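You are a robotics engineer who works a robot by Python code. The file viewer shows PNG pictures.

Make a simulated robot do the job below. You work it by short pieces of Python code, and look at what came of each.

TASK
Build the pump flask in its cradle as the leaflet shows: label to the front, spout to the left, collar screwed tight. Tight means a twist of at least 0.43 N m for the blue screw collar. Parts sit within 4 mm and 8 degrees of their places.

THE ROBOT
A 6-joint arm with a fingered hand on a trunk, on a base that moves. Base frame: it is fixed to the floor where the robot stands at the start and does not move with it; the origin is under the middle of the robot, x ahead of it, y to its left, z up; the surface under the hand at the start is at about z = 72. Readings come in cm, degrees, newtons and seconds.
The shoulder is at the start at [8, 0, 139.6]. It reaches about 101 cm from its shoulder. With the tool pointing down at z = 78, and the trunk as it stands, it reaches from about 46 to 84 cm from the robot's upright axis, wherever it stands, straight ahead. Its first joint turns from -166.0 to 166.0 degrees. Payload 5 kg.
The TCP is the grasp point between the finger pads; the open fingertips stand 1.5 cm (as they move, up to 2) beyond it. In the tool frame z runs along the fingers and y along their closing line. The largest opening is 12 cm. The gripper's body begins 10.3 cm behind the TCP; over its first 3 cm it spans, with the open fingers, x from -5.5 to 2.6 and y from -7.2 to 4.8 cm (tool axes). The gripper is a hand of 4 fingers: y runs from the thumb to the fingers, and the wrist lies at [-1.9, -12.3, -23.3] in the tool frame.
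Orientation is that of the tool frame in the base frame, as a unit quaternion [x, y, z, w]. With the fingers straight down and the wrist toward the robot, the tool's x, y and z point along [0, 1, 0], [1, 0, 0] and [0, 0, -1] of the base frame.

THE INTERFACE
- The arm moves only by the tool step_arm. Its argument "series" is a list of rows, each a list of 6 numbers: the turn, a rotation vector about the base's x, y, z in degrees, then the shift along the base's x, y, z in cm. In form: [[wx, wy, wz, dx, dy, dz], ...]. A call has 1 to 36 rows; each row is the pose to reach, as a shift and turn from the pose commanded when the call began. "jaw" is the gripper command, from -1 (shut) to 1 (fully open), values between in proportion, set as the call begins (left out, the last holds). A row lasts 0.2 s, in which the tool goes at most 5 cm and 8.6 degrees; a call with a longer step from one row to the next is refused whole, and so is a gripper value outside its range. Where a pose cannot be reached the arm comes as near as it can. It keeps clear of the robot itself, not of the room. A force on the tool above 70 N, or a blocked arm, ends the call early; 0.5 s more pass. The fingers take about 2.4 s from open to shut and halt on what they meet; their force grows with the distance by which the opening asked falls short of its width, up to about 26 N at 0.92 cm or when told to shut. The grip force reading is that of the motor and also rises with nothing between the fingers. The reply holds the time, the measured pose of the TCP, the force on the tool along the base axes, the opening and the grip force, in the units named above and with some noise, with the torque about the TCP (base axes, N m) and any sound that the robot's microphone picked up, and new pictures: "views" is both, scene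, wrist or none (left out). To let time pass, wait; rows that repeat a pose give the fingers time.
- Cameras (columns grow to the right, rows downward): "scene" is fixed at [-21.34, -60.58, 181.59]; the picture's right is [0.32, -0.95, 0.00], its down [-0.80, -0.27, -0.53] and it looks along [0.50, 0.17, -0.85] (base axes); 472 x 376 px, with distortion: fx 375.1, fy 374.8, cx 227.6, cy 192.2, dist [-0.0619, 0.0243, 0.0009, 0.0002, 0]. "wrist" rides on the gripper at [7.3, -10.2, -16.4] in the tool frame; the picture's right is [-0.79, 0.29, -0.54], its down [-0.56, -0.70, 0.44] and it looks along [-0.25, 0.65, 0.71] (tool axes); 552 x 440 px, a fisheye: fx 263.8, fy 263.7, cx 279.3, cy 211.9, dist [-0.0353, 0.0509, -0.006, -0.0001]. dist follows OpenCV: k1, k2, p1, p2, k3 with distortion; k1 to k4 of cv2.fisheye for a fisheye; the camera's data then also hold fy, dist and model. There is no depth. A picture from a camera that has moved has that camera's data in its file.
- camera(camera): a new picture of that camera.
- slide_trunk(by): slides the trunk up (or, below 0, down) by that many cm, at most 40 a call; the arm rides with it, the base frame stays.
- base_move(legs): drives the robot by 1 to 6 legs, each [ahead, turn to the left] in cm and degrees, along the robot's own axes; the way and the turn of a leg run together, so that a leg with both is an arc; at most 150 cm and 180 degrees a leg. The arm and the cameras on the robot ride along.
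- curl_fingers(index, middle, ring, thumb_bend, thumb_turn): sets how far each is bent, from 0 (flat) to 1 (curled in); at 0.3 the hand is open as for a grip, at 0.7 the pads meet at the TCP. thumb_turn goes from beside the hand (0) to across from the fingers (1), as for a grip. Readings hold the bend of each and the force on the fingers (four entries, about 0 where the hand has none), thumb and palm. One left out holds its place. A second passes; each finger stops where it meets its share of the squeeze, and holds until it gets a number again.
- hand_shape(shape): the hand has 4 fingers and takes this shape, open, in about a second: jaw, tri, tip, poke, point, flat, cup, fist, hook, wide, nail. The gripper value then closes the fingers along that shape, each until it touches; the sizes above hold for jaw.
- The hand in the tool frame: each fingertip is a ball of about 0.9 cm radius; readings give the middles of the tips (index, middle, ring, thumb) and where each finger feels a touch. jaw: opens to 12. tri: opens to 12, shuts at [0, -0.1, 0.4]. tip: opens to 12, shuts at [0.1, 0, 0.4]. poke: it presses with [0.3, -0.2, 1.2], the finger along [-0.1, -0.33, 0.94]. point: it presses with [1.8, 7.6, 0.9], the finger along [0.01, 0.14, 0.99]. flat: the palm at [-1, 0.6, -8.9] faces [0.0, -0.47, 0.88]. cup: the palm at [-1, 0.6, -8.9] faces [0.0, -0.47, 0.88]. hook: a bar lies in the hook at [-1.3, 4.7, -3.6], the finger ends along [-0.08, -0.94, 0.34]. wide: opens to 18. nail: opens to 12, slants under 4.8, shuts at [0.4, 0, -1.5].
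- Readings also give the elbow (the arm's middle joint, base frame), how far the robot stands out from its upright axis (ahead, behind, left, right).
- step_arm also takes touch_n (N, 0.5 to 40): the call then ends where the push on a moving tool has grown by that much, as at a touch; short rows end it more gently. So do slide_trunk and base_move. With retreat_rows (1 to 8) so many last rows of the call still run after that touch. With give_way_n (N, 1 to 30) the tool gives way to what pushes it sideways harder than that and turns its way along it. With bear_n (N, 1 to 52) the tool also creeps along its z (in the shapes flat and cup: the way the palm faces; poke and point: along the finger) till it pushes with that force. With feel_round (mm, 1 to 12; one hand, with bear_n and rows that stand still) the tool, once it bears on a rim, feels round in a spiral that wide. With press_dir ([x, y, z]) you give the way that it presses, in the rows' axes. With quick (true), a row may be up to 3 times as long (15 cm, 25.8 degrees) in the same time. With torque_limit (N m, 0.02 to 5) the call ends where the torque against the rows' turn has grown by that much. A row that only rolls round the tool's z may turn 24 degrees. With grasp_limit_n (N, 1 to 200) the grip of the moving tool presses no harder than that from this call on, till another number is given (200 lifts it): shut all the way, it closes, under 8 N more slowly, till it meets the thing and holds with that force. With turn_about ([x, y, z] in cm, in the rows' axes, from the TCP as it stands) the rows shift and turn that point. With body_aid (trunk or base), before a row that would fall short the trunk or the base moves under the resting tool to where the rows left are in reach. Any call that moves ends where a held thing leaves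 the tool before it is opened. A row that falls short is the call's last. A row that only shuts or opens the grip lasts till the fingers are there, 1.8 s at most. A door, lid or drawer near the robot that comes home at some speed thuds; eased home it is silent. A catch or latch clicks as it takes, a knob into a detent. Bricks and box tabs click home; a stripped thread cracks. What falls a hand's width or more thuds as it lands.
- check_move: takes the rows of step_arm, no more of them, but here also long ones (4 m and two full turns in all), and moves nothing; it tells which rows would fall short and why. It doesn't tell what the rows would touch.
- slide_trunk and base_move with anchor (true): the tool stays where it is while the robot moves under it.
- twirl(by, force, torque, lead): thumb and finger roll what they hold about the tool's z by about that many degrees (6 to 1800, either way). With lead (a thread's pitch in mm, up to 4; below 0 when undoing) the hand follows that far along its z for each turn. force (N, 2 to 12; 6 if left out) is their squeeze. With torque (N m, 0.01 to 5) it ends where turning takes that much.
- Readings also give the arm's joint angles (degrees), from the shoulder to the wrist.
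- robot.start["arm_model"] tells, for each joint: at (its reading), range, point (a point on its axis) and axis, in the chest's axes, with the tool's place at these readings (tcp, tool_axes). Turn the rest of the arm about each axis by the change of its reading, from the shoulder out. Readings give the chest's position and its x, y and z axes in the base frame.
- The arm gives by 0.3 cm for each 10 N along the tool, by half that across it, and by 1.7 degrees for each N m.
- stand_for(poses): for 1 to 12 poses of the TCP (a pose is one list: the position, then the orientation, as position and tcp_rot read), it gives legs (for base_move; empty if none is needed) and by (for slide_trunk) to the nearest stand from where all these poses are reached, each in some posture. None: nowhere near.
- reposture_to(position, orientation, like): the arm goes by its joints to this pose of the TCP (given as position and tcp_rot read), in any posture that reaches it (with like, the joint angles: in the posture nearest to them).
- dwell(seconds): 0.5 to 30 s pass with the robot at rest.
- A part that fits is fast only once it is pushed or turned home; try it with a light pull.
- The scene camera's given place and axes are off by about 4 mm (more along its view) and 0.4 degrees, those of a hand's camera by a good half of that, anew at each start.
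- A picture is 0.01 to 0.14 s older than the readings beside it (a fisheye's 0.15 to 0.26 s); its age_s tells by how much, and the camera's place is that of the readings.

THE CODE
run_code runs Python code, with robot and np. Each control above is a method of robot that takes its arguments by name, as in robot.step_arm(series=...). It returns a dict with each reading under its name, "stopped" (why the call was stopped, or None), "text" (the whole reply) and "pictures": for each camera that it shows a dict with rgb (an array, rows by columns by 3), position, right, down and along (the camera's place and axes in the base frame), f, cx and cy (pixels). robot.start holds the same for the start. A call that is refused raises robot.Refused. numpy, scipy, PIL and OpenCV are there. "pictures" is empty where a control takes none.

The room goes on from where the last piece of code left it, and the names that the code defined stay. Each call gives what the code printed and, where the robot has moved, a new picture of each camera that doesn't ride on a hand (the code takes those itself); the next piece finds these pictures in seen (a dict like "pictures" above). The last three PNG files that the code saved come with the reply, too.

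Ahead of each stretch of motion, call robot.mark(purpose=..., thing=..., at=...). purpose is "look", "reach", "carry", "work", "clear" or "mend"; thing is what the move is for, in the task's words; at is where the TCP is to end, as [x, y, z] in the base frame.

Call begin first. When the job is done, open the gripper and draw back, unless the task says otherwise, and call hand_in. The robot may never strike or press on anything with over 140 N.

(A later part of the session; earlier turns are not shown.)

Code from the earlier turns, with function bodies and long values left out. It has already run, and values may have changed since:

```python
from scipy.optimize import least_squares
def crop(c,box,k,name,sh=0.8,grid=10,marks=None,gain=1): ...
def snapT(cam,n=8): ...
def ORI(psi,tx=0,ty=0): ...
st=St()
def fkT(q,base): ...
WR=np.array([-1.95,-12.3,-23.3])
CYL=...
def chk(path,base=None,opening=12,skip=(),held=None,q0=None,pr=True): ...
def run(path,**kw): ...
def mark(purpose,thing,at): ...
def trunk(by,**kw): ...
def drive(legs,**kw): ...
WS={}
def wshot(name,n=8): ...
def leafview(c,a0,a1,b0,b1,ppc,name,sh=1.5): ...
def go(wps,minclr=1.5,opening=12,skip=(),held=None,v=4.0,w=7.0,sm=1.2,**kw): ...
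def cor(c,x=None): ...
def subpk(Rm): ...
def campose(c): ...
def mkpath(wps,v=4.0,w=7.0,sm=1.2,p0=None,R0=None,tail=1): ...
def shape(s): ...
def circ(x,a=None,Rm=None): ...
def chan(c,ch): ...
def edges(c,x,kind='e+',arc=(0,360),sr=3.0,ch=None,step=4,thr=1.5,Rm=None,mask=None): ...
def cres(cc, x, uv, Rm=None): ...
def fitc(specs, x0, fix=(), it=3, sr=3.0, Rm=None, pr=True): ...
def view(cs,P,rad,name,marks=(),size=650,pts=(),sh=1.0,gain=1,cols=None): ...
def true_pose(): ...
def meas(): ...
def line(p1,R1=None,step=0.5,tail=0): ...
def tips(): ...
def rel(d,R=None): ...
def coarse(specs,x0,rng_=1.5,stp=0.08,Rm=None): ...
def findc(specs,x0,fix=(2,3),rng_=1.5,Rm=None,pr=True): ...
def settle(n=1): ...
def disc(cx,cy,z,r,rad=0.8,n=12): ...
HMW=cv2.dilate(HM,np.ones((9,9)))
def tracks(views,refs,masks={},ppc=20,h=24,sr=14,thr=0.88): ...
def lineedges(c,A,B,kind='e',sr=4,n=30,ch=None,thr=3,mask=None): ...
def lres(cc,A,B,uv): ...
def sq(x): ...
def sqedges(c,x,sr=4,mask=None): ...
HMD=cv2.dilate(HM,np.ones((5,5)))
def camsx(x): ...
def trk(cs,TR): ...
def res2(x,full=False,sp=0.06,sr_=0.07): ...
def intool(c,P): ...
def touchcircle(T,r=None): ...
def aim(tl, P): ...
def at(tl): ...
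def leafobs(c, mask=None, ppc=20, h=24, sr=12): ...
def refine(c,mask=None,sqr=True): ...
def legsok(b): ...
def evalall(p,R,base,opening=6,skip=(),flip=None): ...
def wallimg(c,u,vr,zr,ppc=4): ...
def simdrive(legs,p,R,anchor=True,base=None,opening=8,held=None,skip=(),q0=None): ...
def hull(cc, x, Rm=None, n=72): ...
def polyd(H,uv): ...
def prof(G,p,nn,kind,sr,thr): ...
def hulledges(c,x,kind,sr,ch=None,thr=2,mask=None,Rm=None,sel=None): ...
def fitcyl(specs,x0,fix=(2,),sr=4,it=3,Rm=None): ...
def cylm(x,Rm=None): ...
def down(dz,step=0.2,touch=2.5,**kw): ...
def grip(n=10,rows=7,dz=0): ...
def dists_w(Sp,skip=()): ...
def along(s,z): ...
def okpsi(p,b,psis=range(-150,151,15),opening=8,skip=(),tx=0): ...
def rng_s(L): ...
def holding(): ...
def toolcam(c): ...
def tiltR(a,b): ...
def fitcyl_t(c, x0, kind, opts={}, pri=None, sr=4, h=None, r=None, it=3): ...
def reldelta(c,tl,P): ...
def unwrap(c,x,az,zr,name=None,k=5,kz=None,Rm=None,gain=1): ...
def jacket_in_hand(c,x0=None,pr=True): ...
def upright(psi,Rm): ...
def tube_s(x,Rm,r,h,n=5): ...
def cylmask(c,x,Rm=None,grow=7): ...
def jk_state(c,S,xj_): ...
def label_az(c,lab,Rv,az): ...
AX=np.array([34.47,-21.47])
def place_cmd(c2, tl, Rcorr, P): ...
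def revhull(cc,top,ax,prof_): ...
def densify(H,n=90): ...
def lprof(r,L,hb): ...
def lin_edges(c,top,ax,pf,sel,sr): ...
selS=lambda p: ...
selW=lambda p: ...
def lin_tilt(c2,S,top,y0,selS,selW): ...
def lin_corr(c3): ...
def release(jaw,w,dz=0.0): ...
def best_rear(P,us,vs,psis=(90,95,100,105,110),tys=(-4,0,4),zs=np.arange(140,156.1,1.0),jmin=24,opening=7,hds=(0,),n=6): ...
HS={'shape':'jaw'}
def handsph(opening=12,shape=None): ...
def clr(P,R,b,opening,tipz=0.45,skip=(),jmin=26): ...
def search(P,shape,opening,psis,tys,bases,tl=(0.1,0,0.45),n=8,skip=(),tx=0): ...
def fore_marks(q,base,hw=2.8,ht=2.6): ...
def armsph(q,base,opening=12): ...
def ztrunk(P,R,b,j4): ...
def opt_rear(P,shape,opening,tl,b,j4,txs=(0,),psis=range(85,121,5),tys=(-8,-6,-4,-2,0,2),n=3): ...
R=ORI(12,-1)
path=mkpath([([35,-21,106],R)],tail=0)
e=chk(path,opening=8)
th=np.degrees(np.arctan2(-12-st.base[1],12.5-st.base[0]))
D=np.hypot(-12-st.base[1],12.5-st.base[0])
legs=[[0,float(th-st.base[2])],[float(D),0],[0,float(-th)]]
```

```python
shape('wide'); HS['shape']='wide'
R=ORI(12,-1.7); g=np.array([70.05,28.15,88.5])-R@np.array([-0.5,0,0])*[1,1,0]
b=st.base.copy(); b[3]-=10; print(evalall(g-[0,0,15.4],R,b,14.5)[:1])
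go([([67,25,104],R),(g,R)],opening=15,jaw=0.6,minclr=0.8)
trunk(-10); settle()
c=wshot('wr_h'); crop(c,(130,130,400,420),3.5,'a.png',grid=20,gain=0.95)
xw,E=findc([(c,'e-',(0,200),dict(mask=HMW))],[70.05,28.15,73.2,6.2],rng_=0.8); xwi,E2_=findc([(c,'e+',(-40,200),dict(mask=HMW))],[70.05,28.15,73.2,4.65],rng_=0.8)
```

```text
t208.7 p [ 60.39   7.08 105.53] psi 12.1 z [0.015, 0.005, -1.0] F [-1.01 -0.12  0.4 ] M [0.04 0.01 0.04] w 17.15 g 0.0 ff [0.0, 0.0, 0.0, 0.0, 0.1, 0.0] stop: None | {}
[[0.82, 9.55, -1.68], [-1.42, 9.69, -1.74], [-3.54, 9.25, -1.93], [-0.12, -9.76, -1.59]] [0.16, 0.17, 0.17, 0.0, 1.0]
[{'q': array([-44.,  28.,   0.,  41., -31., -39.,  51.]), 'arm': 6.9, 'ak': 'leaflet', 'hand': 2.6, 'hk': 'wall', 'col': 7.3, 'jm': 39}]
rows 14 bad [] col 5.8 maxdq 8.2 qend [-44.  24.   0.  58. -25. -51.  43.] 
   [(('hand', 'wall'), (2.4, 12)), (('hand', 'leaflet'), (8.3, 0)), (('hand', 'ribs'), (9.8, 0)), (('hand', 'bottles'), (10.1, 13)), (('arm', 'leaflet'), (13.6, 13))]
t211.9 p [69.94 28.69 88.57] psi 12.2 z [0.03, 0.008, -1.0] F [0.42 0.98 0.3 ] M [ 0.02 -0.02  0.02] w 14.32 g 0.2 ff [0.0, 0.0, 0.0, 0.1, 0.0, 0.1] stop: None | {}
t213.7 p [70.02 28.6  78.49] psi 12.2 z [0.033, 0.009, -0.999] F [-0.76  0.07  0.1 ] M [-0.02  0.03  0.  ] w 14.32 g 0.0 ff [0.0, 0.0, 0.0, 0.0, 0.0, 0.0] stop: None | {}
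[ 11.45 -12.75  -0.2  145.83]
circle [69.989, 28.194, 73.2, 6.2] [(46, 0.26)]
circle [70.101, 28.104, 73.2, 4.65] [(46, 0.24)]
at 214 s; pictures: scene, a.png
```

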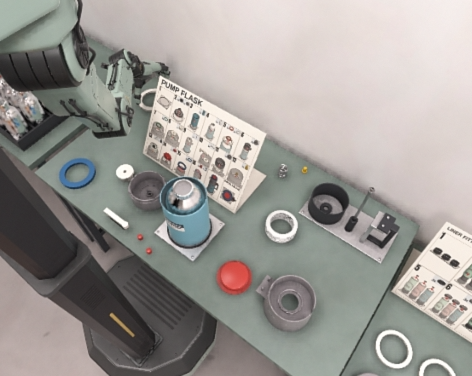

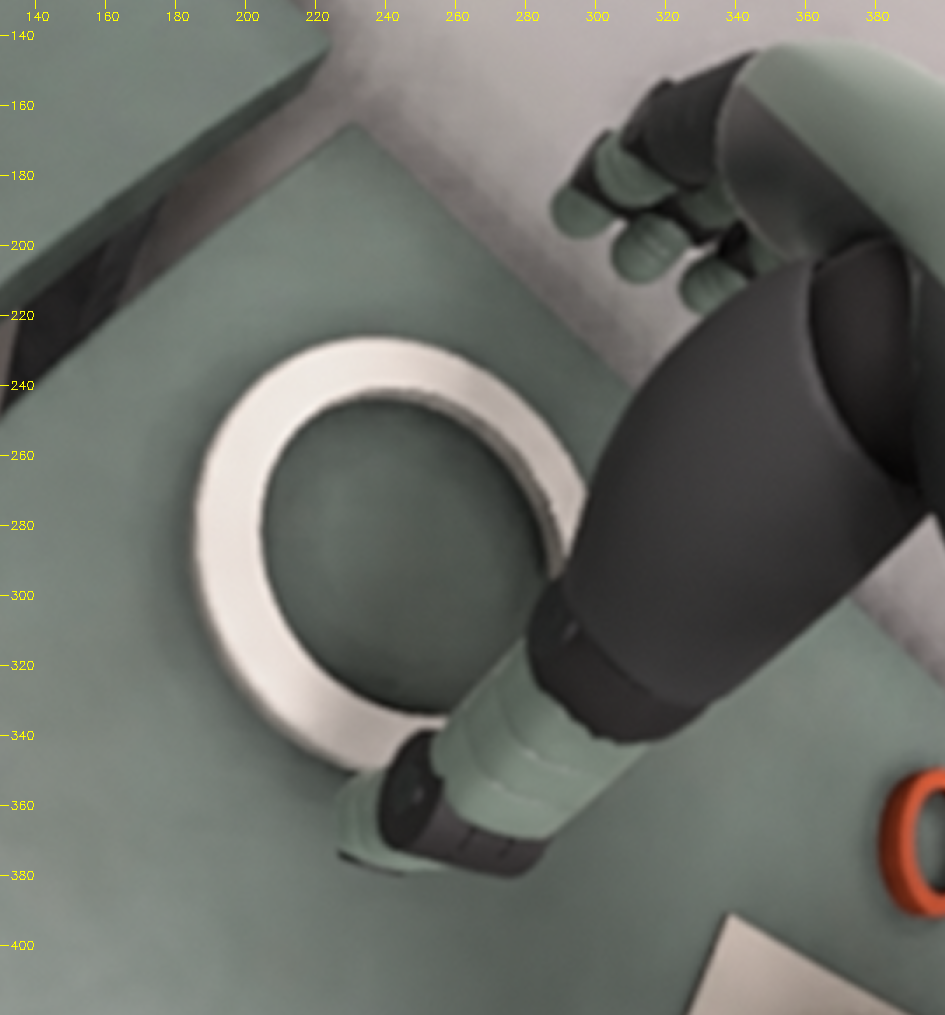

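```python
c=WS['wr_h']; d=reldelta(c,[-0.5,-0.05,0],[70.05,28.15,73.22]); print(d)
run(mkpath([rel([d[0],d[1],d[2]+2.5]),rel(d)],v=1.6,sm=0.8)); tips()
grip(10,rows=8); wshot('wr_c')
```

```text
[-0.02 -0.05 -5.38]
t215.8 p [69.98 28.44 73.27] psi 12.2 z [0.031, 0.01, -0.999] F [0.61 0.72 0.3 ] M [-0.03  0.01  0.04] w 14.32 g 0.0 ff [0.0, 0.1, 0.0, 0.1, 0.0, 0.1] stop: None | {}
tips tool [[0.75, 7.99, -0.28], [-1.32, 8.09, -0.35], [-3.58, 8.12, -0.68], [0.03, -8.2, -0.37]]
tips world [[77.7, 30.89, 73.76], [78.22, 28.89, 73.83], [78.72, 26.68, 74.16], [62.02, 26.8, 73.31]]
t218.4 p [70.08 28.57 73.33] psi 12.2 z [0.03, 0.008, -1.0] F [-0.86 -0.28  3.1 ] M [0.03 0.08 0.01] w 11.05 g 10.1 ff [5.9, 3.9, 0.4, 0.1, 10.3, 0.1] stop: None | {}
tips tool [[0.74, 6.5, 0.51], [-1.42, 6.59, 0.5], [-3.52, 5.99, -0.01], [0.01, -7.23, 0.11]]
tips world [[76.3, 30.66, 73.07], [76.84, 28.57, 73.08], [76.67, 26.39, 73.56], [63.02, 27.07, 73.04]]
touch [[0.67, 5.76, 0.13], [-1.3, 6.1, 0.7], [-3.16, 5.3, 0.05], [0.0, -6.33, -0.19]] meanF [-0.33, 0.25, 1.35]
at 218 s; pictures: scene
```

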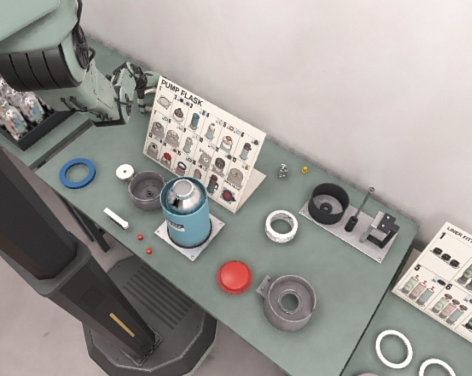

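```python
mark('carry','white ring',[34.47,-21.5,94])
run([rel([0,0,z]) for z in(0.2,0.6,1.2,2,2.6,3)]); holding()
trunk(5.7); holding()
RING=disc(-0.5,-0.1,0.6,6.2)
go([([66,24,92],ORI(12,-1.7))],opening=12,held=RING,minclr=1,v=3.2); holding()
simdrive([[-25.5,0]],st.p,st.R,anchor=False,held=RING,opening=12)
drive([[-25.5,0]]); holding()
R=ORI(-8,-1.7); g=np.r_[AX,100]-R@np.array([-0.5,-0.1,0])
go([([37,0,101],ORI(0,-1.7)),(g+[0,2,1.5],R),(g,R,1.5)],opening=12,held=RING,v=3.2); settle(); holding()
c=wshot('wr_p'); S13=snapT('scene',8); crop(c,(130,130,400,420),3.5,'a.png',grid=20); crop(S13,(130,130,240,240),7,'b.png')
```

```text
t219.9 p [70.03 28.54 76.22] psi 12.2 z [0.031, 0.01, -0.999] F [-0.82  0.89  0.3 ] M [ 0.02 -0.03 -0.02] w 11.06 g 9.5 ff [6.2, 3.0, 0.5, 0.1, 9.8, 0.0] stop: None | {}
touch [[0.73, 5.82, 0.09], [-1.49, 5.87, 0.49], [-3.2, 5.33, -0.01], [0.02, -6.3, -0.17]] w 11.06 ff [6.2, 3.0, 0.5, 0.1, 9.8, 0.0]
t221.1 p [69.98 28.53 81.84] psi 12.0 z [0.03, 0.008, -1.0] F [-0.34  0.41 -0.5 ] M [0.   0.03 0.01] w 11.06 g 9.9 ff [6.1, 3.0, 0.6, 0.0, 9.8, 0.1] stop: None | {}
[ 11.46 -12.66  -0.2  151.54]
touch [[0.7, 5.77, 0.13], [-1.38, 5.93, 0.38], [-3.15, 5.29, 0.04], [-0.03, -6.32, -0.23]] w 11.06 ff [6.1, 3.0, 0.6, 0.0, 9.8, 0.1]
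rows 9 bad [] col 6.6 maxdq 7.9 qend [-43.  13.   0.  87. -21. -67.  34.] 
   [(('hand', 'wall'), (3.6, 0)), (('held', 'wall'), (6.3, 0)), (('hand', 'leaflet'), (6.7, 4)), (('held', 'leaflet'), (6.8, 8)), (('hand', 'bottles'), (8.1, 0))]
t223.1 p [66.   23.99 92.27] psi 12.2 z [0.031, 0.01, -0.999] F [ 0.6  -0.23 -0.6 ] M [-0.03  0.    0.  ] w 11.0 g 10.1 ff [6.0, 3.1, 0.3, 0.1, 9.2, 0.0] stop: None | {}
touch [[0.65, 5.83, 0.04], [-1.3, 5.77, 0.37], None, [-0.06, -6.33, -0.27]] w 11.0 ff [6.0, 3.1, 0.3, 0.1, 9.2, 0.0]
end [-14.1 -12.6  -0.2 151.5] tcp [40.5 24.1 92.3] psi 12 bad 0 col 6.6 legs 12.5 mj 0 q [-43.  13.   0.  88. -20. -67.  33.] [(('held', 'leaflet'), 4.8), (('hand', 'leaflet'), 7.0), (('hand', 'wall'), 9.4), (('held', 'wall'), 12.2)]
t225.2 p [41.08 24.03 92.15] psi 11.8 z [0.028, 0.005, -1.0] F [ 0.25 -0.13 -1.3 ] M [0.03 0.02 0.01] w 10.94 g 9.7 ff [6.6, 3.7, 0.8, 0.0, 10.9, 0.1] stop: None | {}
base [-13.3  -12.41  -0.6  151.46]
touch [[0.53, 5.82, 0.05], [-1.28, 5.86, 0.31], [-3.33, 5.3, 0.1], [-0.01, -6.3, -0.17]] w 10.94 ff [6.6, 3.7, 0.8, 0.0, 10.9, 0.1]
rows 21 bad [] col 3.3 maxdq 5.6 qend [ 17. -11.   0. 128.   6. -79.  -9.] 
   [(('held', 'fneck'), (2.3, 19)), (('hand', 'fneck'), (3.3, 19)), (('held', 'flask'), (5.6, 19)), (('hand', 'flask'), (5.7, 19)), (('hand', 'leaflet'), (10.1, 3))]
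t229.6 p [ 34.55 -21.11 100.14] psi -8.0 z [0.026, -0.009, -1.0] F [ 0.44 -0.38 -0.7 ] M [ 0.02 -0.   -0.03] w 11.07 g 10.0 ff [5.4, 2.5, 0.4, 0.0, 8.5, 0.0] stop: None | {}
touch [[0.69, 5.74, 0.13], [-1.33, 5.8, 0.51], [-3.34, 5.34, 0.05], [0.05, -6.41, -0.16]] w 11.07 ff [5.5, 2.5, 0.4, 0.1, 8.5, 0.0]
at 230 s; pictures: scene, a.png, b.png
```

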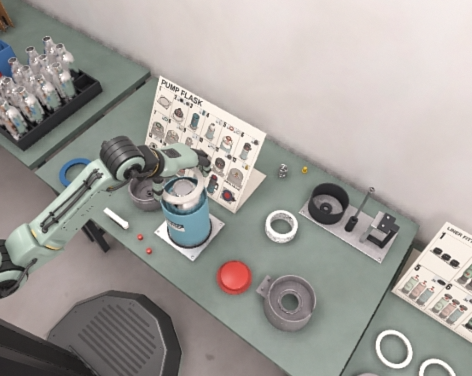

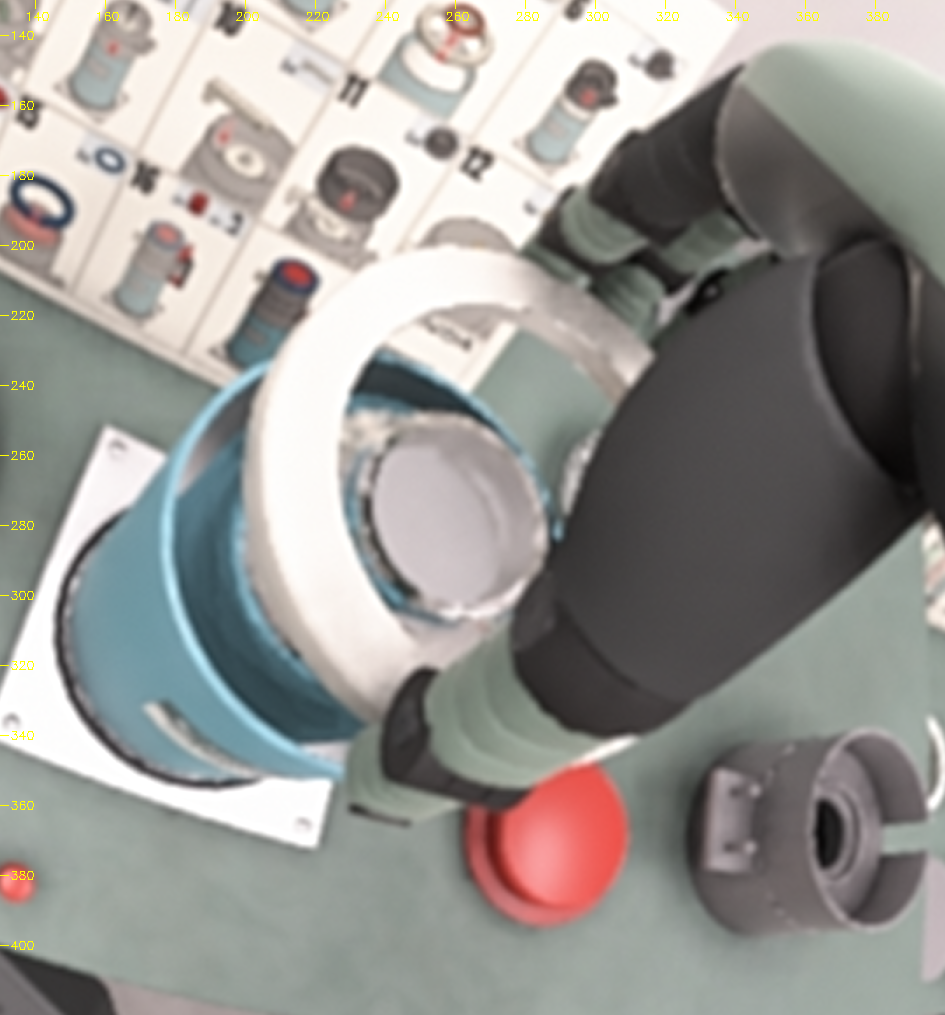

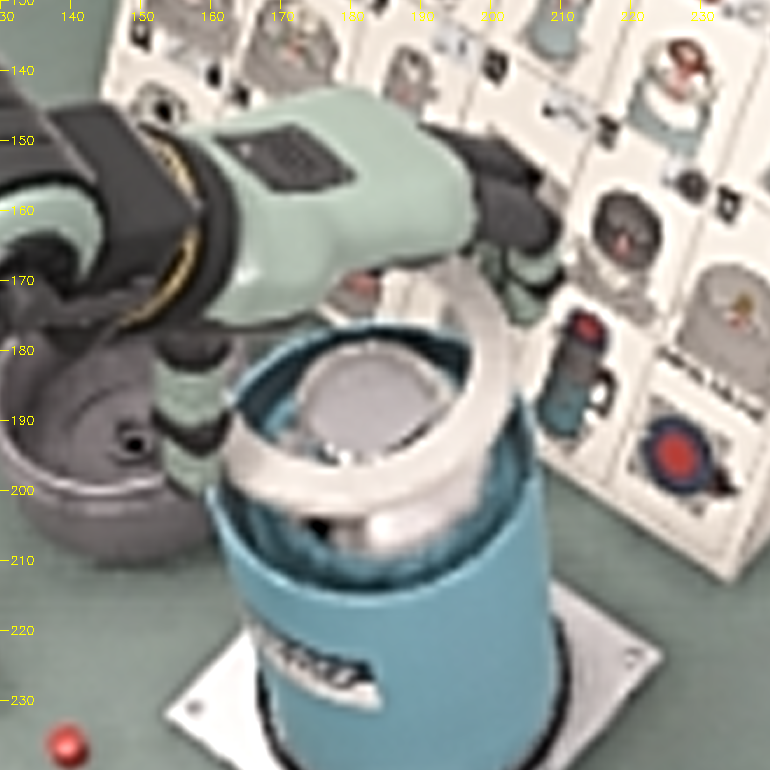

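```python
def fit_rings(ct,x0,rings,sr=4,it=3,pri=None,free_r=()):
    # rings: (dz along axis, r, kind, arcs, opts); x=[x,y,z,tilt a,tilt b] in the frame of ct
    x=np.r_[np.array(x0,float),[rings[i][1] for i in free_r]]
    def cs(x):
        Rm=tiltR(x[3],x[4]); return Rm,[np.r_[x[:3]+Rm[:,2]*g[0],x[5+free_r.index(i)] if i in free_r else g[1]] for i,g in enumerate(rings)]
    for k in range(it):
        Rm,C=cs(x); E=[edges(ct,cx,g[2],g[3],sr=sr if k==0 else 2,Rm=Rm,step=3,**(g[4] if len(g)>4 else {})) for cx,g in zip(C,rings)]
        def f(x):
            Rm,C=cs(x); d=np.concatenate([cres(cor(ct),cx,e,Rm) for cx,e in zip(C,E)])/0.3
            return np.r_[np.sign(d)*np.sqrt(np.log1p(d*d))*0.5,pri(x) if pri else []]
        s_=least_squares(f,x); x=s_.x
    Rm,C=cs(x); print('fit',x.round(2),[len(e) for e in E],[float(np.median(abs(cres(cor(ct),cx,e,Rm))).round(2)) if len(e) else None for cx,e in zip(C,E)])
    return x,Rm,[circ(cx,None,Rm) for cx in C],[(ct,e) for e in E]
print(touchcircle(st.r['touch']))
c=WS['wr_c']; p,R=campose(c); x_,_=findc([(c,'e+',(0,190),dict(mask=HMW))],[70.05,28.15,73.4,4.65],rng_=0.6); x_,_=fitc([(c,'e+',(0,190),dict(mask=HMW)),],x_,fix=(2,),sr=2); print(intool(c,x_))
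ct=toolcam(WS['wr_p'])
xw,Rm,M,E=fit_rings(ct,np.r_[intool(c,x_),1.7,0],[(0,x_[3],'e+',(-70,45)),(1.4,6.15,'e-',(-65,-5))],pri=lambda x:[(x[2]+0.1)/0.1,(x[3]-1.7)/1,x[4]/1.5])
view([ct],xw[:3],8,'a.png',marks=M,pts=E,size=800,gain=0.9)
c2=refine(WS['wr_p'],mask=cylmask(WS['wr_p'],[AX[0],AX[1],73,100,6.8])); xr,E=findc([(c2,'r+',(70,190))],[AX[0],AX[1],92.7,6.46],rng_=0.5)
p,R=campose(c2); print('ring top centre',p+R@xw[:3],'axis',(R@Rm[:,2]).round(3).tolist())
```

```text
[-0.75 -0.29  6.17]
circle [70.099, 28.061, 73.4, 4.65] [(33, 0.15)]
circle [70.134, 27.953, 73.4, 4.753] [(32, 0.11)]
[-0.62 -0.08  0.02]
fit [-0.58 -0.2  -0.1   2.15  0.14] [39, 4] [0.11, 1.38]
refine n 103 [4, 5, 30, 30] shift [-0.01 -0.03 -0.  ] rot [ 0.08 -0.12 -0.09] rms 0.47
circle [34.482, -21.577, 92.7, 6.46] [(28, 0.09)]
ring top centre [ 34.19 -21.71 100.23] axis [-0.009, -0.004, -1.0]
at 230 s; pictures: a.png
```

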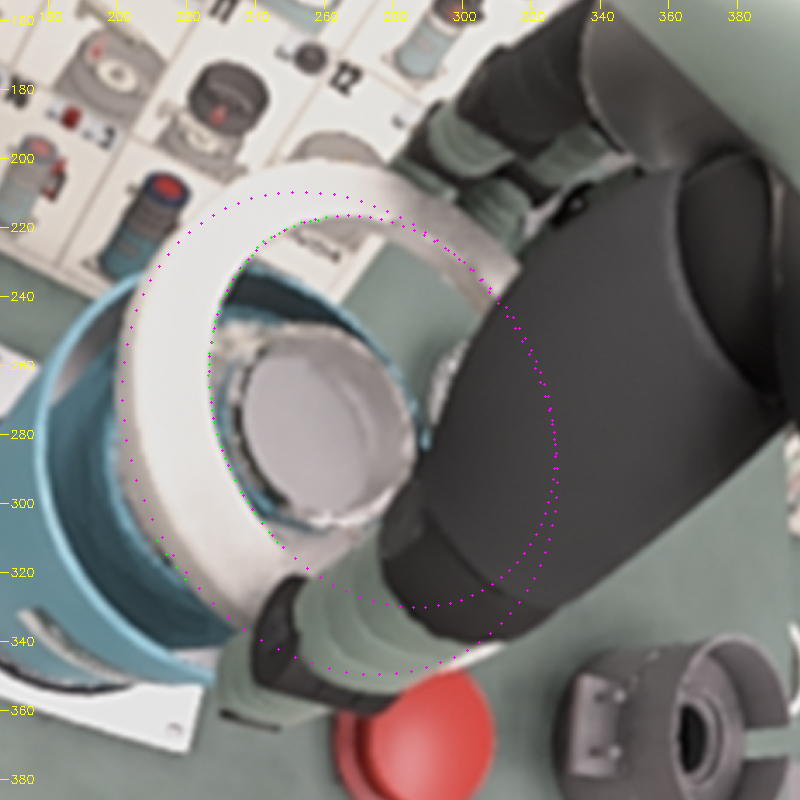

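```python
AX=np.array([34.48,-21.54])
tl=np.array([-0.58,-0.24,-0.1]); I3=np.eye(3)
a=place_cmd(c2,tl,I3,np.r_[AX,98.5]); b=place_cmd(c2,tl,I3,np.r_[AX,95.0])
run(mkpath([a,b],v=1.5,sm=0.8,tail=3)); holding()
c=wshot('wr_p2'); c2=refine(c,mask=cylmask(c,[AX[0],AX[1],73,95,6.8])); p,R=campose(c2); now=p+R@tl; print(now)
d=np.r_[AX-now[:2],0]; z0=at(tl)[2]; p0=st.cp+d
run([(p0-[0,0,0.15*i],st.cR) for i in range(1,14)],touch_n=3); holding(); tips(); print('ring top z',now[2]+at(tl)[2]-z0)
c=wshot('wr_p3'); S14=snapT('scene',8); view([c,S14],np.r_[AX,93],8,'a.png',size=750,gain=0.95)
```

```text
t232.0 p [ 34.86 -20.9   94.82] psi -8.0 z [0.03, -0.004, -1.0] F [-0.43  1.33 -1.3 ] M [-0.   -0.02 -0.01] w 11.07 g 9.9 ff [5.6, 2.5, 0.4, 0.0, 8.6, 0.1] stop: None | {}
touch [[0.7, 5.76, 0.03], [-1.33, 5.86, 0.52], [-3.3, 5.3, 0.13], [-0.02, -6.44, -0.16]] w 11.07 ff [5.6, 2.5, 0.4, 0.0, 8.6, 0.1]
refine n 107 [4, 3, 30, 30] shift [-0.12  0.01  0.02] rot [ 0.04 -0.14  0.01] rms 0.42
[ 34.57 -21.52  94.97]
t234.5 p [ 34.89 -20.87  93.77] psi -8.2 z [0.031, -0.003, -0.999] F [ 0.62 -1.27  0.6 ] M [ 0.03 -0.02 -0.02] w 11.08 g 9.8 ff [5.5, 2.7, 0.6, 0.1, 8.0, 0.0] stop: stopped in row 10: the force on the tool changed by as much as was asked; the commanded pose now lies on the row's line, as far along as the tool got | {}
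touch [[0.63, 5.69, 0.15], [-1.41, 5.91, 0.52], [-3.23, 5.35, 0.19], [-0.01, -6.34, -0.09]] w 11.08 ff [5.5, 2.7, 0.6, 0.1, 8.0, 0.0]
tips tool [[0.86, 6.51, 0.6], [-1.5, 6.61, 0.45], [-3.64, 6.05, 0.03], [-0.05, -7.13, 0.12]]
tips world [[41.44, -20.94, 93.36], [41.2, -23.29, 93.51], [40.33, -25.33, 93.91], [27.8, -19.92, 93.41]]
ring top z 93.89432570438478
at 235 s; pictures: scene, a.png
```

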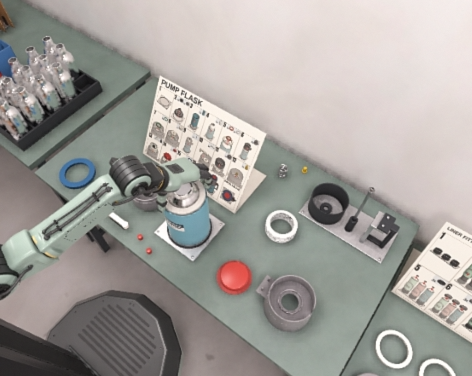

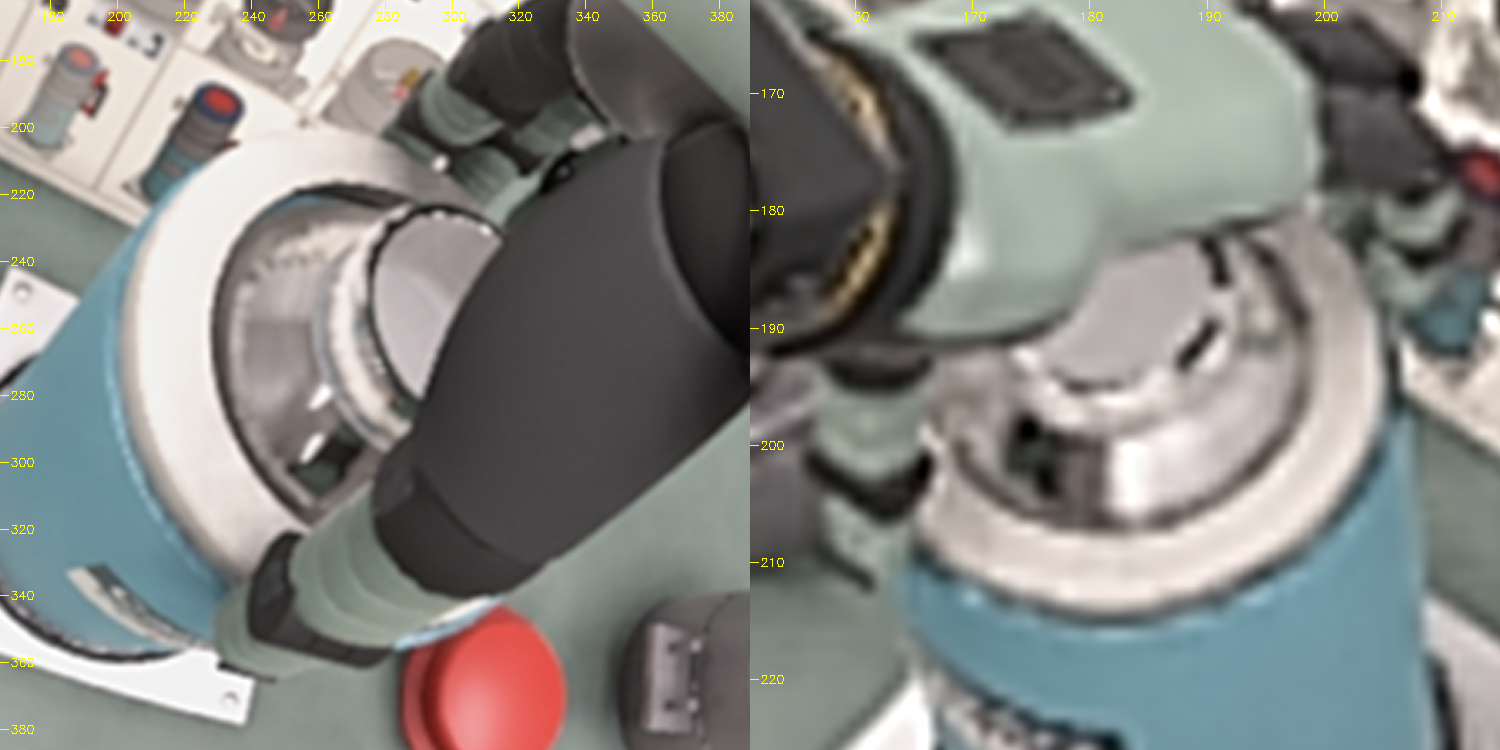

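```python
st.cp=st.p.copy()
mark('clear','white ring',st.cp+[0,0,8])
release(0.62,14.0,0.1)
run(mkpath([rel([0,0,8.5])],v=2.6,tail=3))
c=wshot('wr_done'); S15=snapT('scene',8); c2=refine(c,mask=cylmask(c,[AX[0],AX[1],73,95,6.8]))
xa,E=fitc([(c2,'e+',(0,200),dict(mask=HMW)),(S15,'e+',(150,330))],[AX[0],AX[1],93.5,4.75],sr=5)
xr,E2_=fitc([(c2,'r+',(90,190)),(S15,'r+',(170,290))],[AX[0],AX[1],92.7,6.46],fix=(2,3),sr=2)
view([c2,S15],np.r_[AX,93],8,'a.png',size=750,gain=0.95,marks=[circ(xa)],pts=E)
```

```text
t235.4 p [ 34.85 -20.92  93.86] psi -8.0 z [0.03, -0.002, -1.0] F [-0.29 -0.09  0.5 ] M [0.02 0.01 0.  ] w 11.97 g 0.1 ff [0.0, 0.0, 0.0, 0.0, 0.0, 0.0] stop: None | {}
t235.9 p [ 34.85 -20.92  93.86] psi -8.0 z [0.033, -0.001, -0.999] F [0.29 0.41 0.5 ] M [-0.01 -0.03  0.02] w 14.66 g 0.0 ff [0.0, 0.1, 0.1, 0.1, 0.1, 0.0] stop: None | {}
t238.0 p [ 34.83 -20.86 102.23] psi -8.0 z [0.03, -0.002, -1.0] F [-0.38  0.19 -0.1 ] M [-0.    0.01  0.  ] w 14.57 g 0.1 ff [0.1, 0.1, 0.0, 0.0, 0.0, 0.0] stop: None | {}
refine n 115 [4, 4, 30, 30] shift [-0.03  0.01  0.05] rot [ 0.03 -0.05  0.02] rms 0.49
circle [34.274, -21.444, 93.812, 4.705] [(42, 0.13), (44, 0.12)]
circle [34.392, -21.5, 92.7, 6.46] [(21, 0.09), (11, 1.0)]
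at 238 s; pictures: scene, a.png
```

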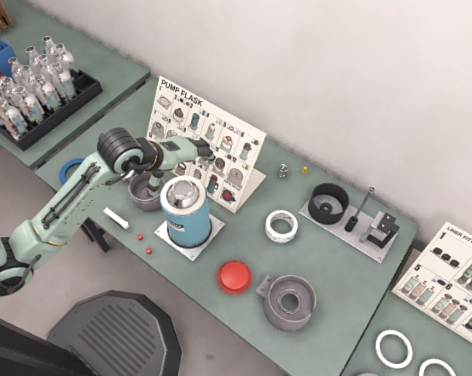

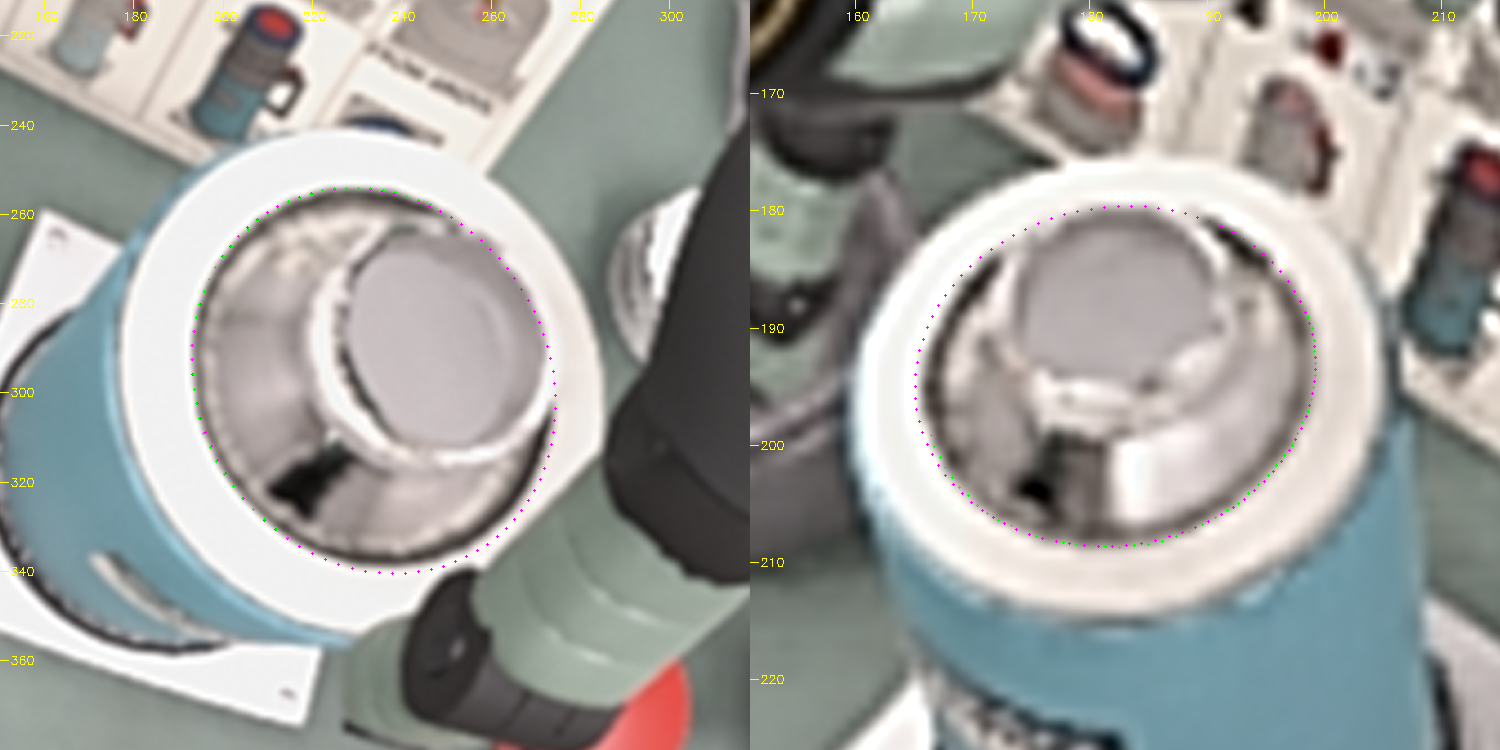

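```python
def fit_world(specs,x0,sr=3,it=3,free=(),pri=None):
    # specs: (cam, dz, r, kind, arcs, opts); x=[u,v,z,tilt a,tilt b]+free radii keyed by name
    names=sorted({s[2][0] for s in specs if isinstance(s[2],tuple)}); x=np.r_[np.array(x0,float),[[s[2][1] for s in specs if isinstance(s[2],tuple) and s[2][0]==n][0] for n in names]]
    def cs(x):
        Rm=tiltR(x[3],x[4]); return Rm,[np.r_[x[:3]+Rm[:,2]*s[1],x[5+names.index(s[2][0])] if isinstance(s[2],tuple) else s[2]] for s in specs]
    for k in range(it):
        Rm,C=cs(x); E=[edges(s[0],cx,s[3],s[4],sr=sr if k==0 else 2,Rm=Rm,step=3,**(s[5] if len(s)>5 else {})) for cx,s in zip(C,specs)]
        def f(x):
            Rm,C=cs(x); d=np.concatenate([cres(cor(s[0]),cx,e,Rm) for s,cx,e in zip(specs,C,E)])/0.3
            return np.r_[np.sign(d)*np.sqrt(np.log1p(d*d))*0.5,pri(x) if pri else []]
        s_=least_squares(f,x); x=s_.x
    Rm,C=cs(x); print('fit',x.round(2),names,'normal',Rm[:,2].round(3).tolist(),[(len(e),float(np.median(abs(cres(cor(s[0]),cx,e,Rm))).round(2)) if len(e) else None) for s,cx,e in zip(specs,C,E)])
    return x,Rm,[circ(cx,None,Rm) for cx in C],[(s[0],e) for s,e in zip(specs,E)]
mk=dict(mask=HMW); TT=dict(ch=[1,0,-0.7])
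x,Rm,M,E=fit_world([(c2,0,('i',4.7),'e+',(10,250),mk),(S15,0,('i',4.7),'e+',[(100,360)]),(c2,0,('o',6.22),'e-',[(-80,-15),(70,100)],mk),(S15,0,('o',6.22),'e-',[(100,150),(300,340)])],[34.27,-21.44,93.8,0,0])
view([c2,S15],np.r_[AX,93],8,'a.png',size=750,gain=0.9,marks=M[:1]+M[2:3],pts=E)
leafview(cor(WS['L2b']),0.83,0.98,0.58,0.88,150,'b.png',sh=2)
```

```text
fit [ 34.36 -21.44  93.61  -1.24  -2.23   4.65   6.24] ['i', 'o'] normal [-0.039, 0.022, 0.999] [(53, 0.12), (87, 0.12), (15, 0.13), (31, 0.13)]
at 238 s; pictures: a.png, b.png
```

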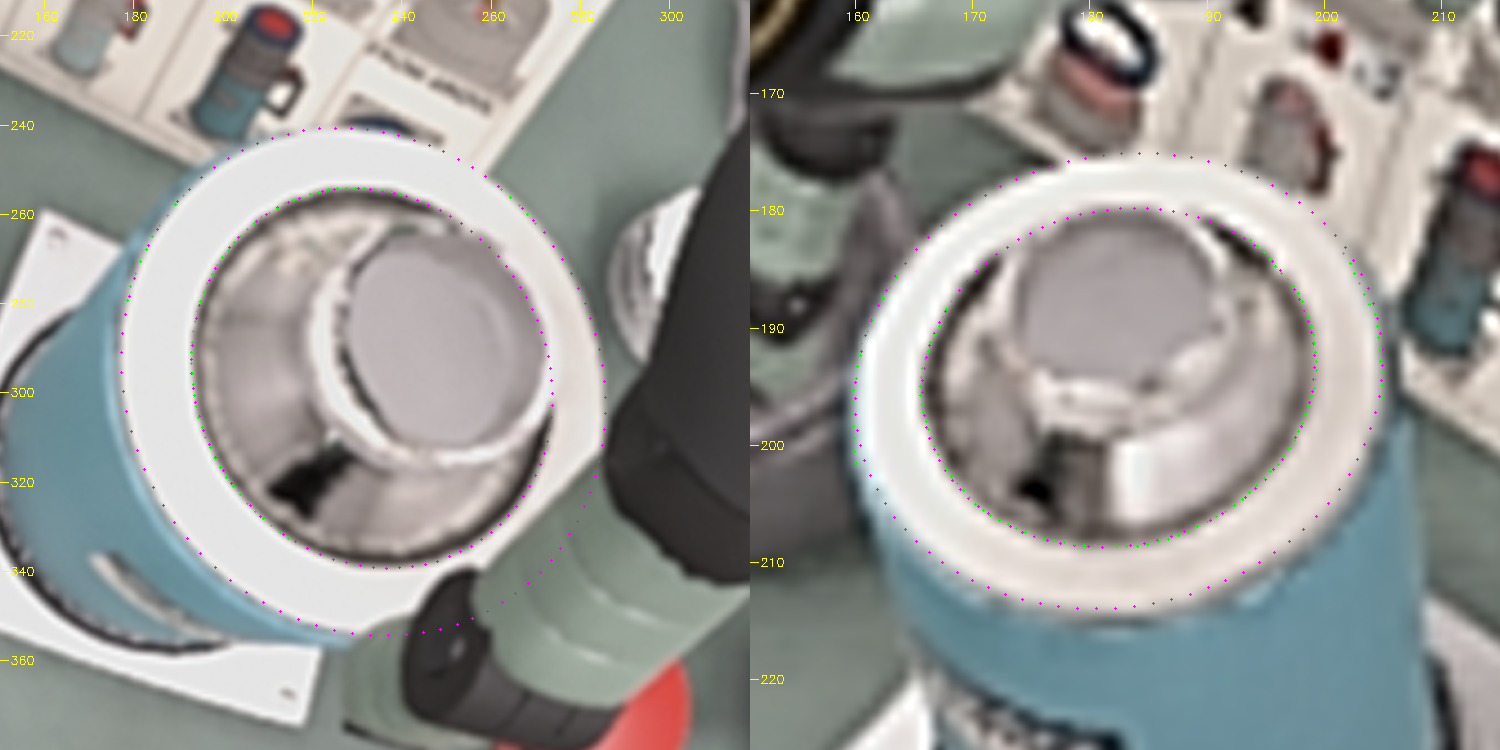

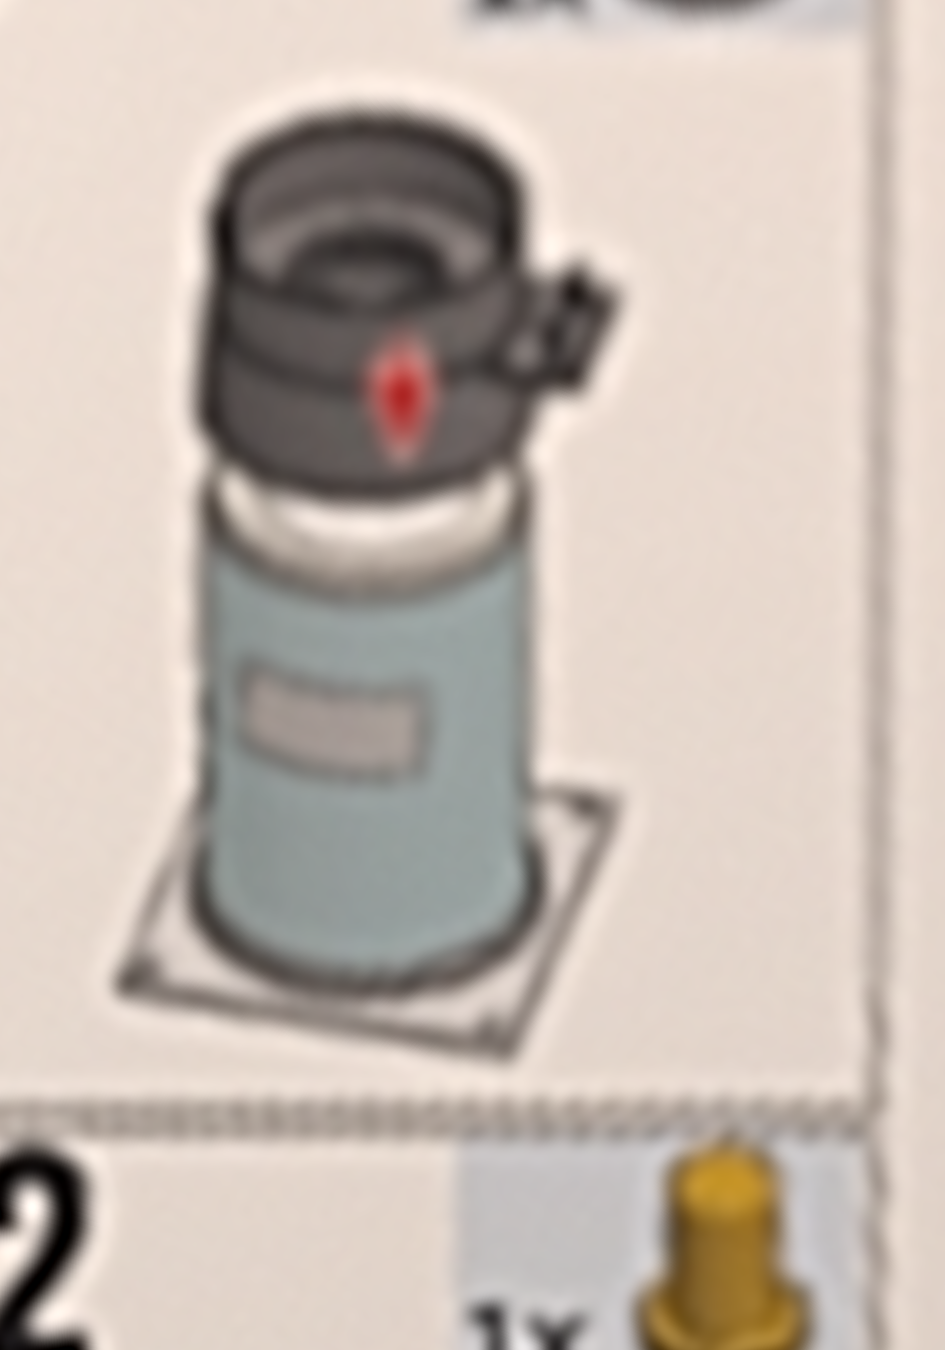

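```python
CYL['flask']=[34.47,-21.5,6.7,94]
mark('reach','orange seal',[73.6,2.75,73.4])
shape('tri'); HS['shape']='tri'
p1=np.array([37,-6,104.5]); R1=ORI(35)
e=chk(mkpath([(p1,R1)]),opening=8); simdrive([[30,0]],p1,R1,anchor=False,q0=e['q'])
go([(p1,R1)],opening=10,jaw=0.27)
drive([[29.5,0]])
```

```text
t238.9 p [ 34.82 -20.85 102.22] psi -8.1 z [0.031, -0.003, -0.999] F [ 0.83  0.37 -0.4 ] M [-0.03  0.   -0.01] w 11.28 g 0.0 ff [0.0, 0.1, 0.0, 0.0, 0.1, 0.1] stop: None | {}
[[1.16, 6.94, 0.36], [-1.16, 6.91, 0.45], [-3.29, -0.97, -5.95], [0.01, -6.94, 0.16]] [0.31, 0.3, 0.92, 0.34, 0.97]
rows 11 bad [] col 4.8 maxdq 3.7 qend [  3.   0.   0. 126.  22. -95. -30.] 
   [(('hand', 'fneck'), (4.3, 0)), (('hand', 'flask'), (7.0, 0)), (('hand', 'leaflet'), (19.6, 6)), (('hand', 'head'), (22.4, 4)), (('arm', 'flask'), (23.3, 10))]
end [ 16.4 -12.8  -0.6 151.5] tcp [ 67.   -6.3 104.5] psi 35 bad 0 col 6.1 legs 11.2 mj 0 q [  3.   0.   0. 126.  22. -95. -30.] [(('hand', 'leaflet'), 4.1), (('hand', 'ribs'), 6.0), (('hand', 'wall'), 8.8), (('arm', 'fneck'), 9.2)]
rows 11 bad [] col 4.8 maxdq 3.7 qend [  3.   0.   0. 126.  22. -95. -30.] 
   [(('hand', 'fneck'), (4.6, 0)), (('hand', 'flask'), (6.9, 0)), (('hand', 'leaflet'), (18.8, 5)), (('hand', 'head'), (22.5, 5)), (('arm', 'flask'), (23.3, 10))]
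t241.4 p [ 36.99  -6.04 104.41] psi 35.2 z [-0.001, -0.008, -1.0] F [-0.16 -0.47 -0.2 ] M [-0.03  0.02  0.01] w 7.59 g 0.1 ff [0.0, 0.0, 0.0, 0.1, 0.1, 0.0] stop: None | {}
t243.7 p [ 66.56  -6.46 104.34] psi 34.8 z [0.002, -0.007, -1.0] F [ 0.    0.63 -0.3 ] M [ 0.01 -0.07  0.  ] w 7.59 g 0.0 ff [0.0, 0.0, 0.0, 0.0, 0.0, 0.1] stop: None | {}
base [ 15.94 -12.81  -0.8  151.46]
at 244 s; pictures: scene
```

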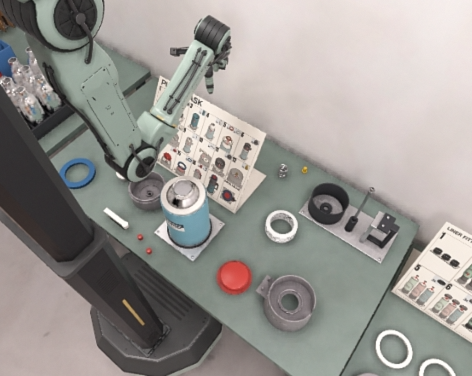

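```python
S16=snapT('scene',8); crop(S16,(0,150,220,376),5,'a.png',gain=2.0)
b=st.base.copy(); b[0]=17.8
res=opt_rear([73.6,2.75,72.95],'tri',7.6,(0,0,0.45),b,28,tys=(-4,-2,0),n=4)
res=opt_rear([73.6,2.75,72.95],'tri',7.6,(0,0,0.45),st.base,26,tys=(-4,-2,0),n=4)
```

```text
(1.37, 'ribs', np.float64(150.9), 95, 0, 0, array([  -5.,   31.,    0.,   28.,   41.,  -66., -111.]))
   (1.24, 'wall', np.float64(150.7), 100, 0, -2, array([  -5.,   31.,    0.,   28.,   41.,  -67., -116.]))
   (1.11, 'ribs', np.float64(151.5), 100, 0, -4, array([  -5.,   30.,    0.,   28.,   42.,  -65., -118.]))
   (1.03, 'wall', np.float64(150.5), 105, 0, -4, array([  -5.,   31.,    0.,   28.,   40.,  -69., -120.]))
   (1.37, 'ribs', np.float64(149.3), 95, 0, 0, array([  -5.,   33.,    0.,   26.,   41.,  -67., -110.]))
   (1.26, 'wall', np.float64(149.1), 100, 0, -2, array([  -5.,   34.,    0.,   26.,   40.,  -68., -115.]))
   (1.11, 'ribs', np.float64(150.0), 100, 0, -4, array([  -5.,   33.,    0.,   26.,   41.,  -66., -117.]))
   (1.05, 'wall', np.float64(148.9), 105, 0, -4, array([  -5.,   34.,    0.,   26.,   40.,  -69., -120.]))
at 244 s; pictures: a.png
```

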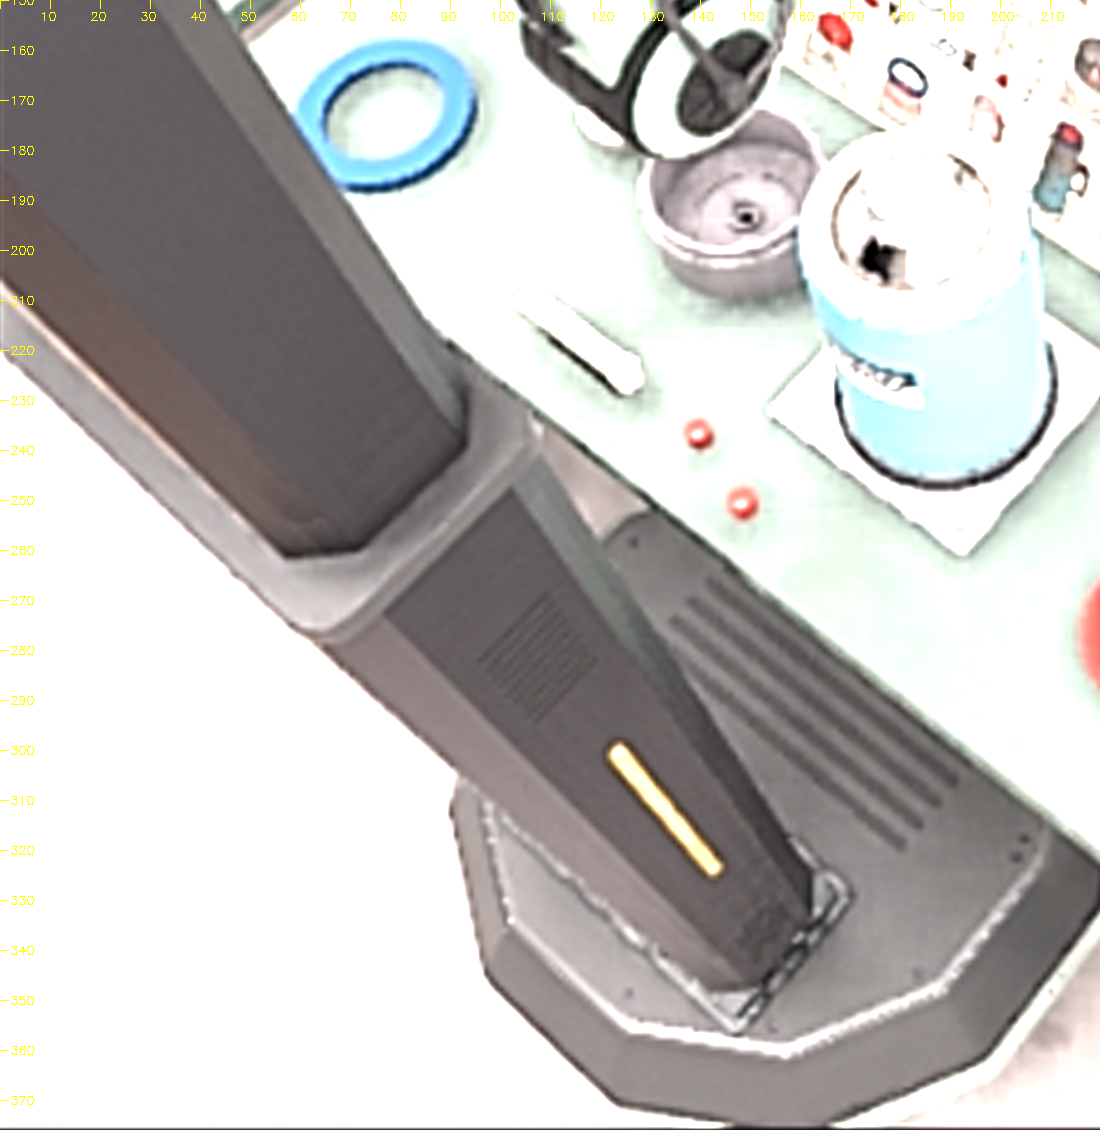

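```python
R=ORI(96,0,-1); g=np.array([73.6,2.75,80.5])
go([([72.5,0,104],ORI(82,0,-1)),([73.7,2.6,98],R),(g,R,2.5)],opening=7.6,minclr=1.0,v=3.2,w=6.5)
trunk(-2.3); settle()
c=wshot('or_h'); crop(c,(0,0,552,440),2.4,'a.png',grid=20)
xor,E=fitcyl([(c,'e-',dict(ch=[1,-1,0],mask=HMD))],[73.6,2.75,72,73.2,3.05],sr=5)
view([c],xor[:3],5,'b.png',marks=cylm(xor),pts=E,size=800)
```

```text
rows 22 bad [] col 6.1 maxdq 5.9 qend [  -5.   25.    0.   50.   38.  -79. -101.] 
   [(('arm', 'wall'), (1.9, 12)), (('hand', 'leaflet'), (1.9, 18)), (('hand', 'wall'), (2.1, 13)), (('hand', 'ribs'), (2.2, 21)), (('arm', 'leaflet'), (4.5, 20))]
t248.2 p [73.61  2.6  80.53] psi 95.9 z [0.012, 0.001, -1.0] F [-0.92 -0.72  0.2 ] M [-0.03 -0.02  0.01] w 7.59 g 0.1 ff [0.0, 0.0, 0.0, 0.0, 0.1, 0.0] stop: None | {}
t249.2 p [73.55  2.76 78.14] psi 95.9 z [0.013, -0.001, -1.0] F [-0.06  0.82 -0.1 ] M [-0.    0.01 -0.02] w 7.59 g 0.1 ff [0.0, 0.1, 0.0, 0.0, 0.0, 0.1] stop: None | {}
[ 16.14 -12.8   -0.8  149.3 ]
cyl [73.625, 3.098, 72.0, 73.124, 3.115] [(73, 0.11)]
at 250 s; pictures: scene, a.png, b.png
```

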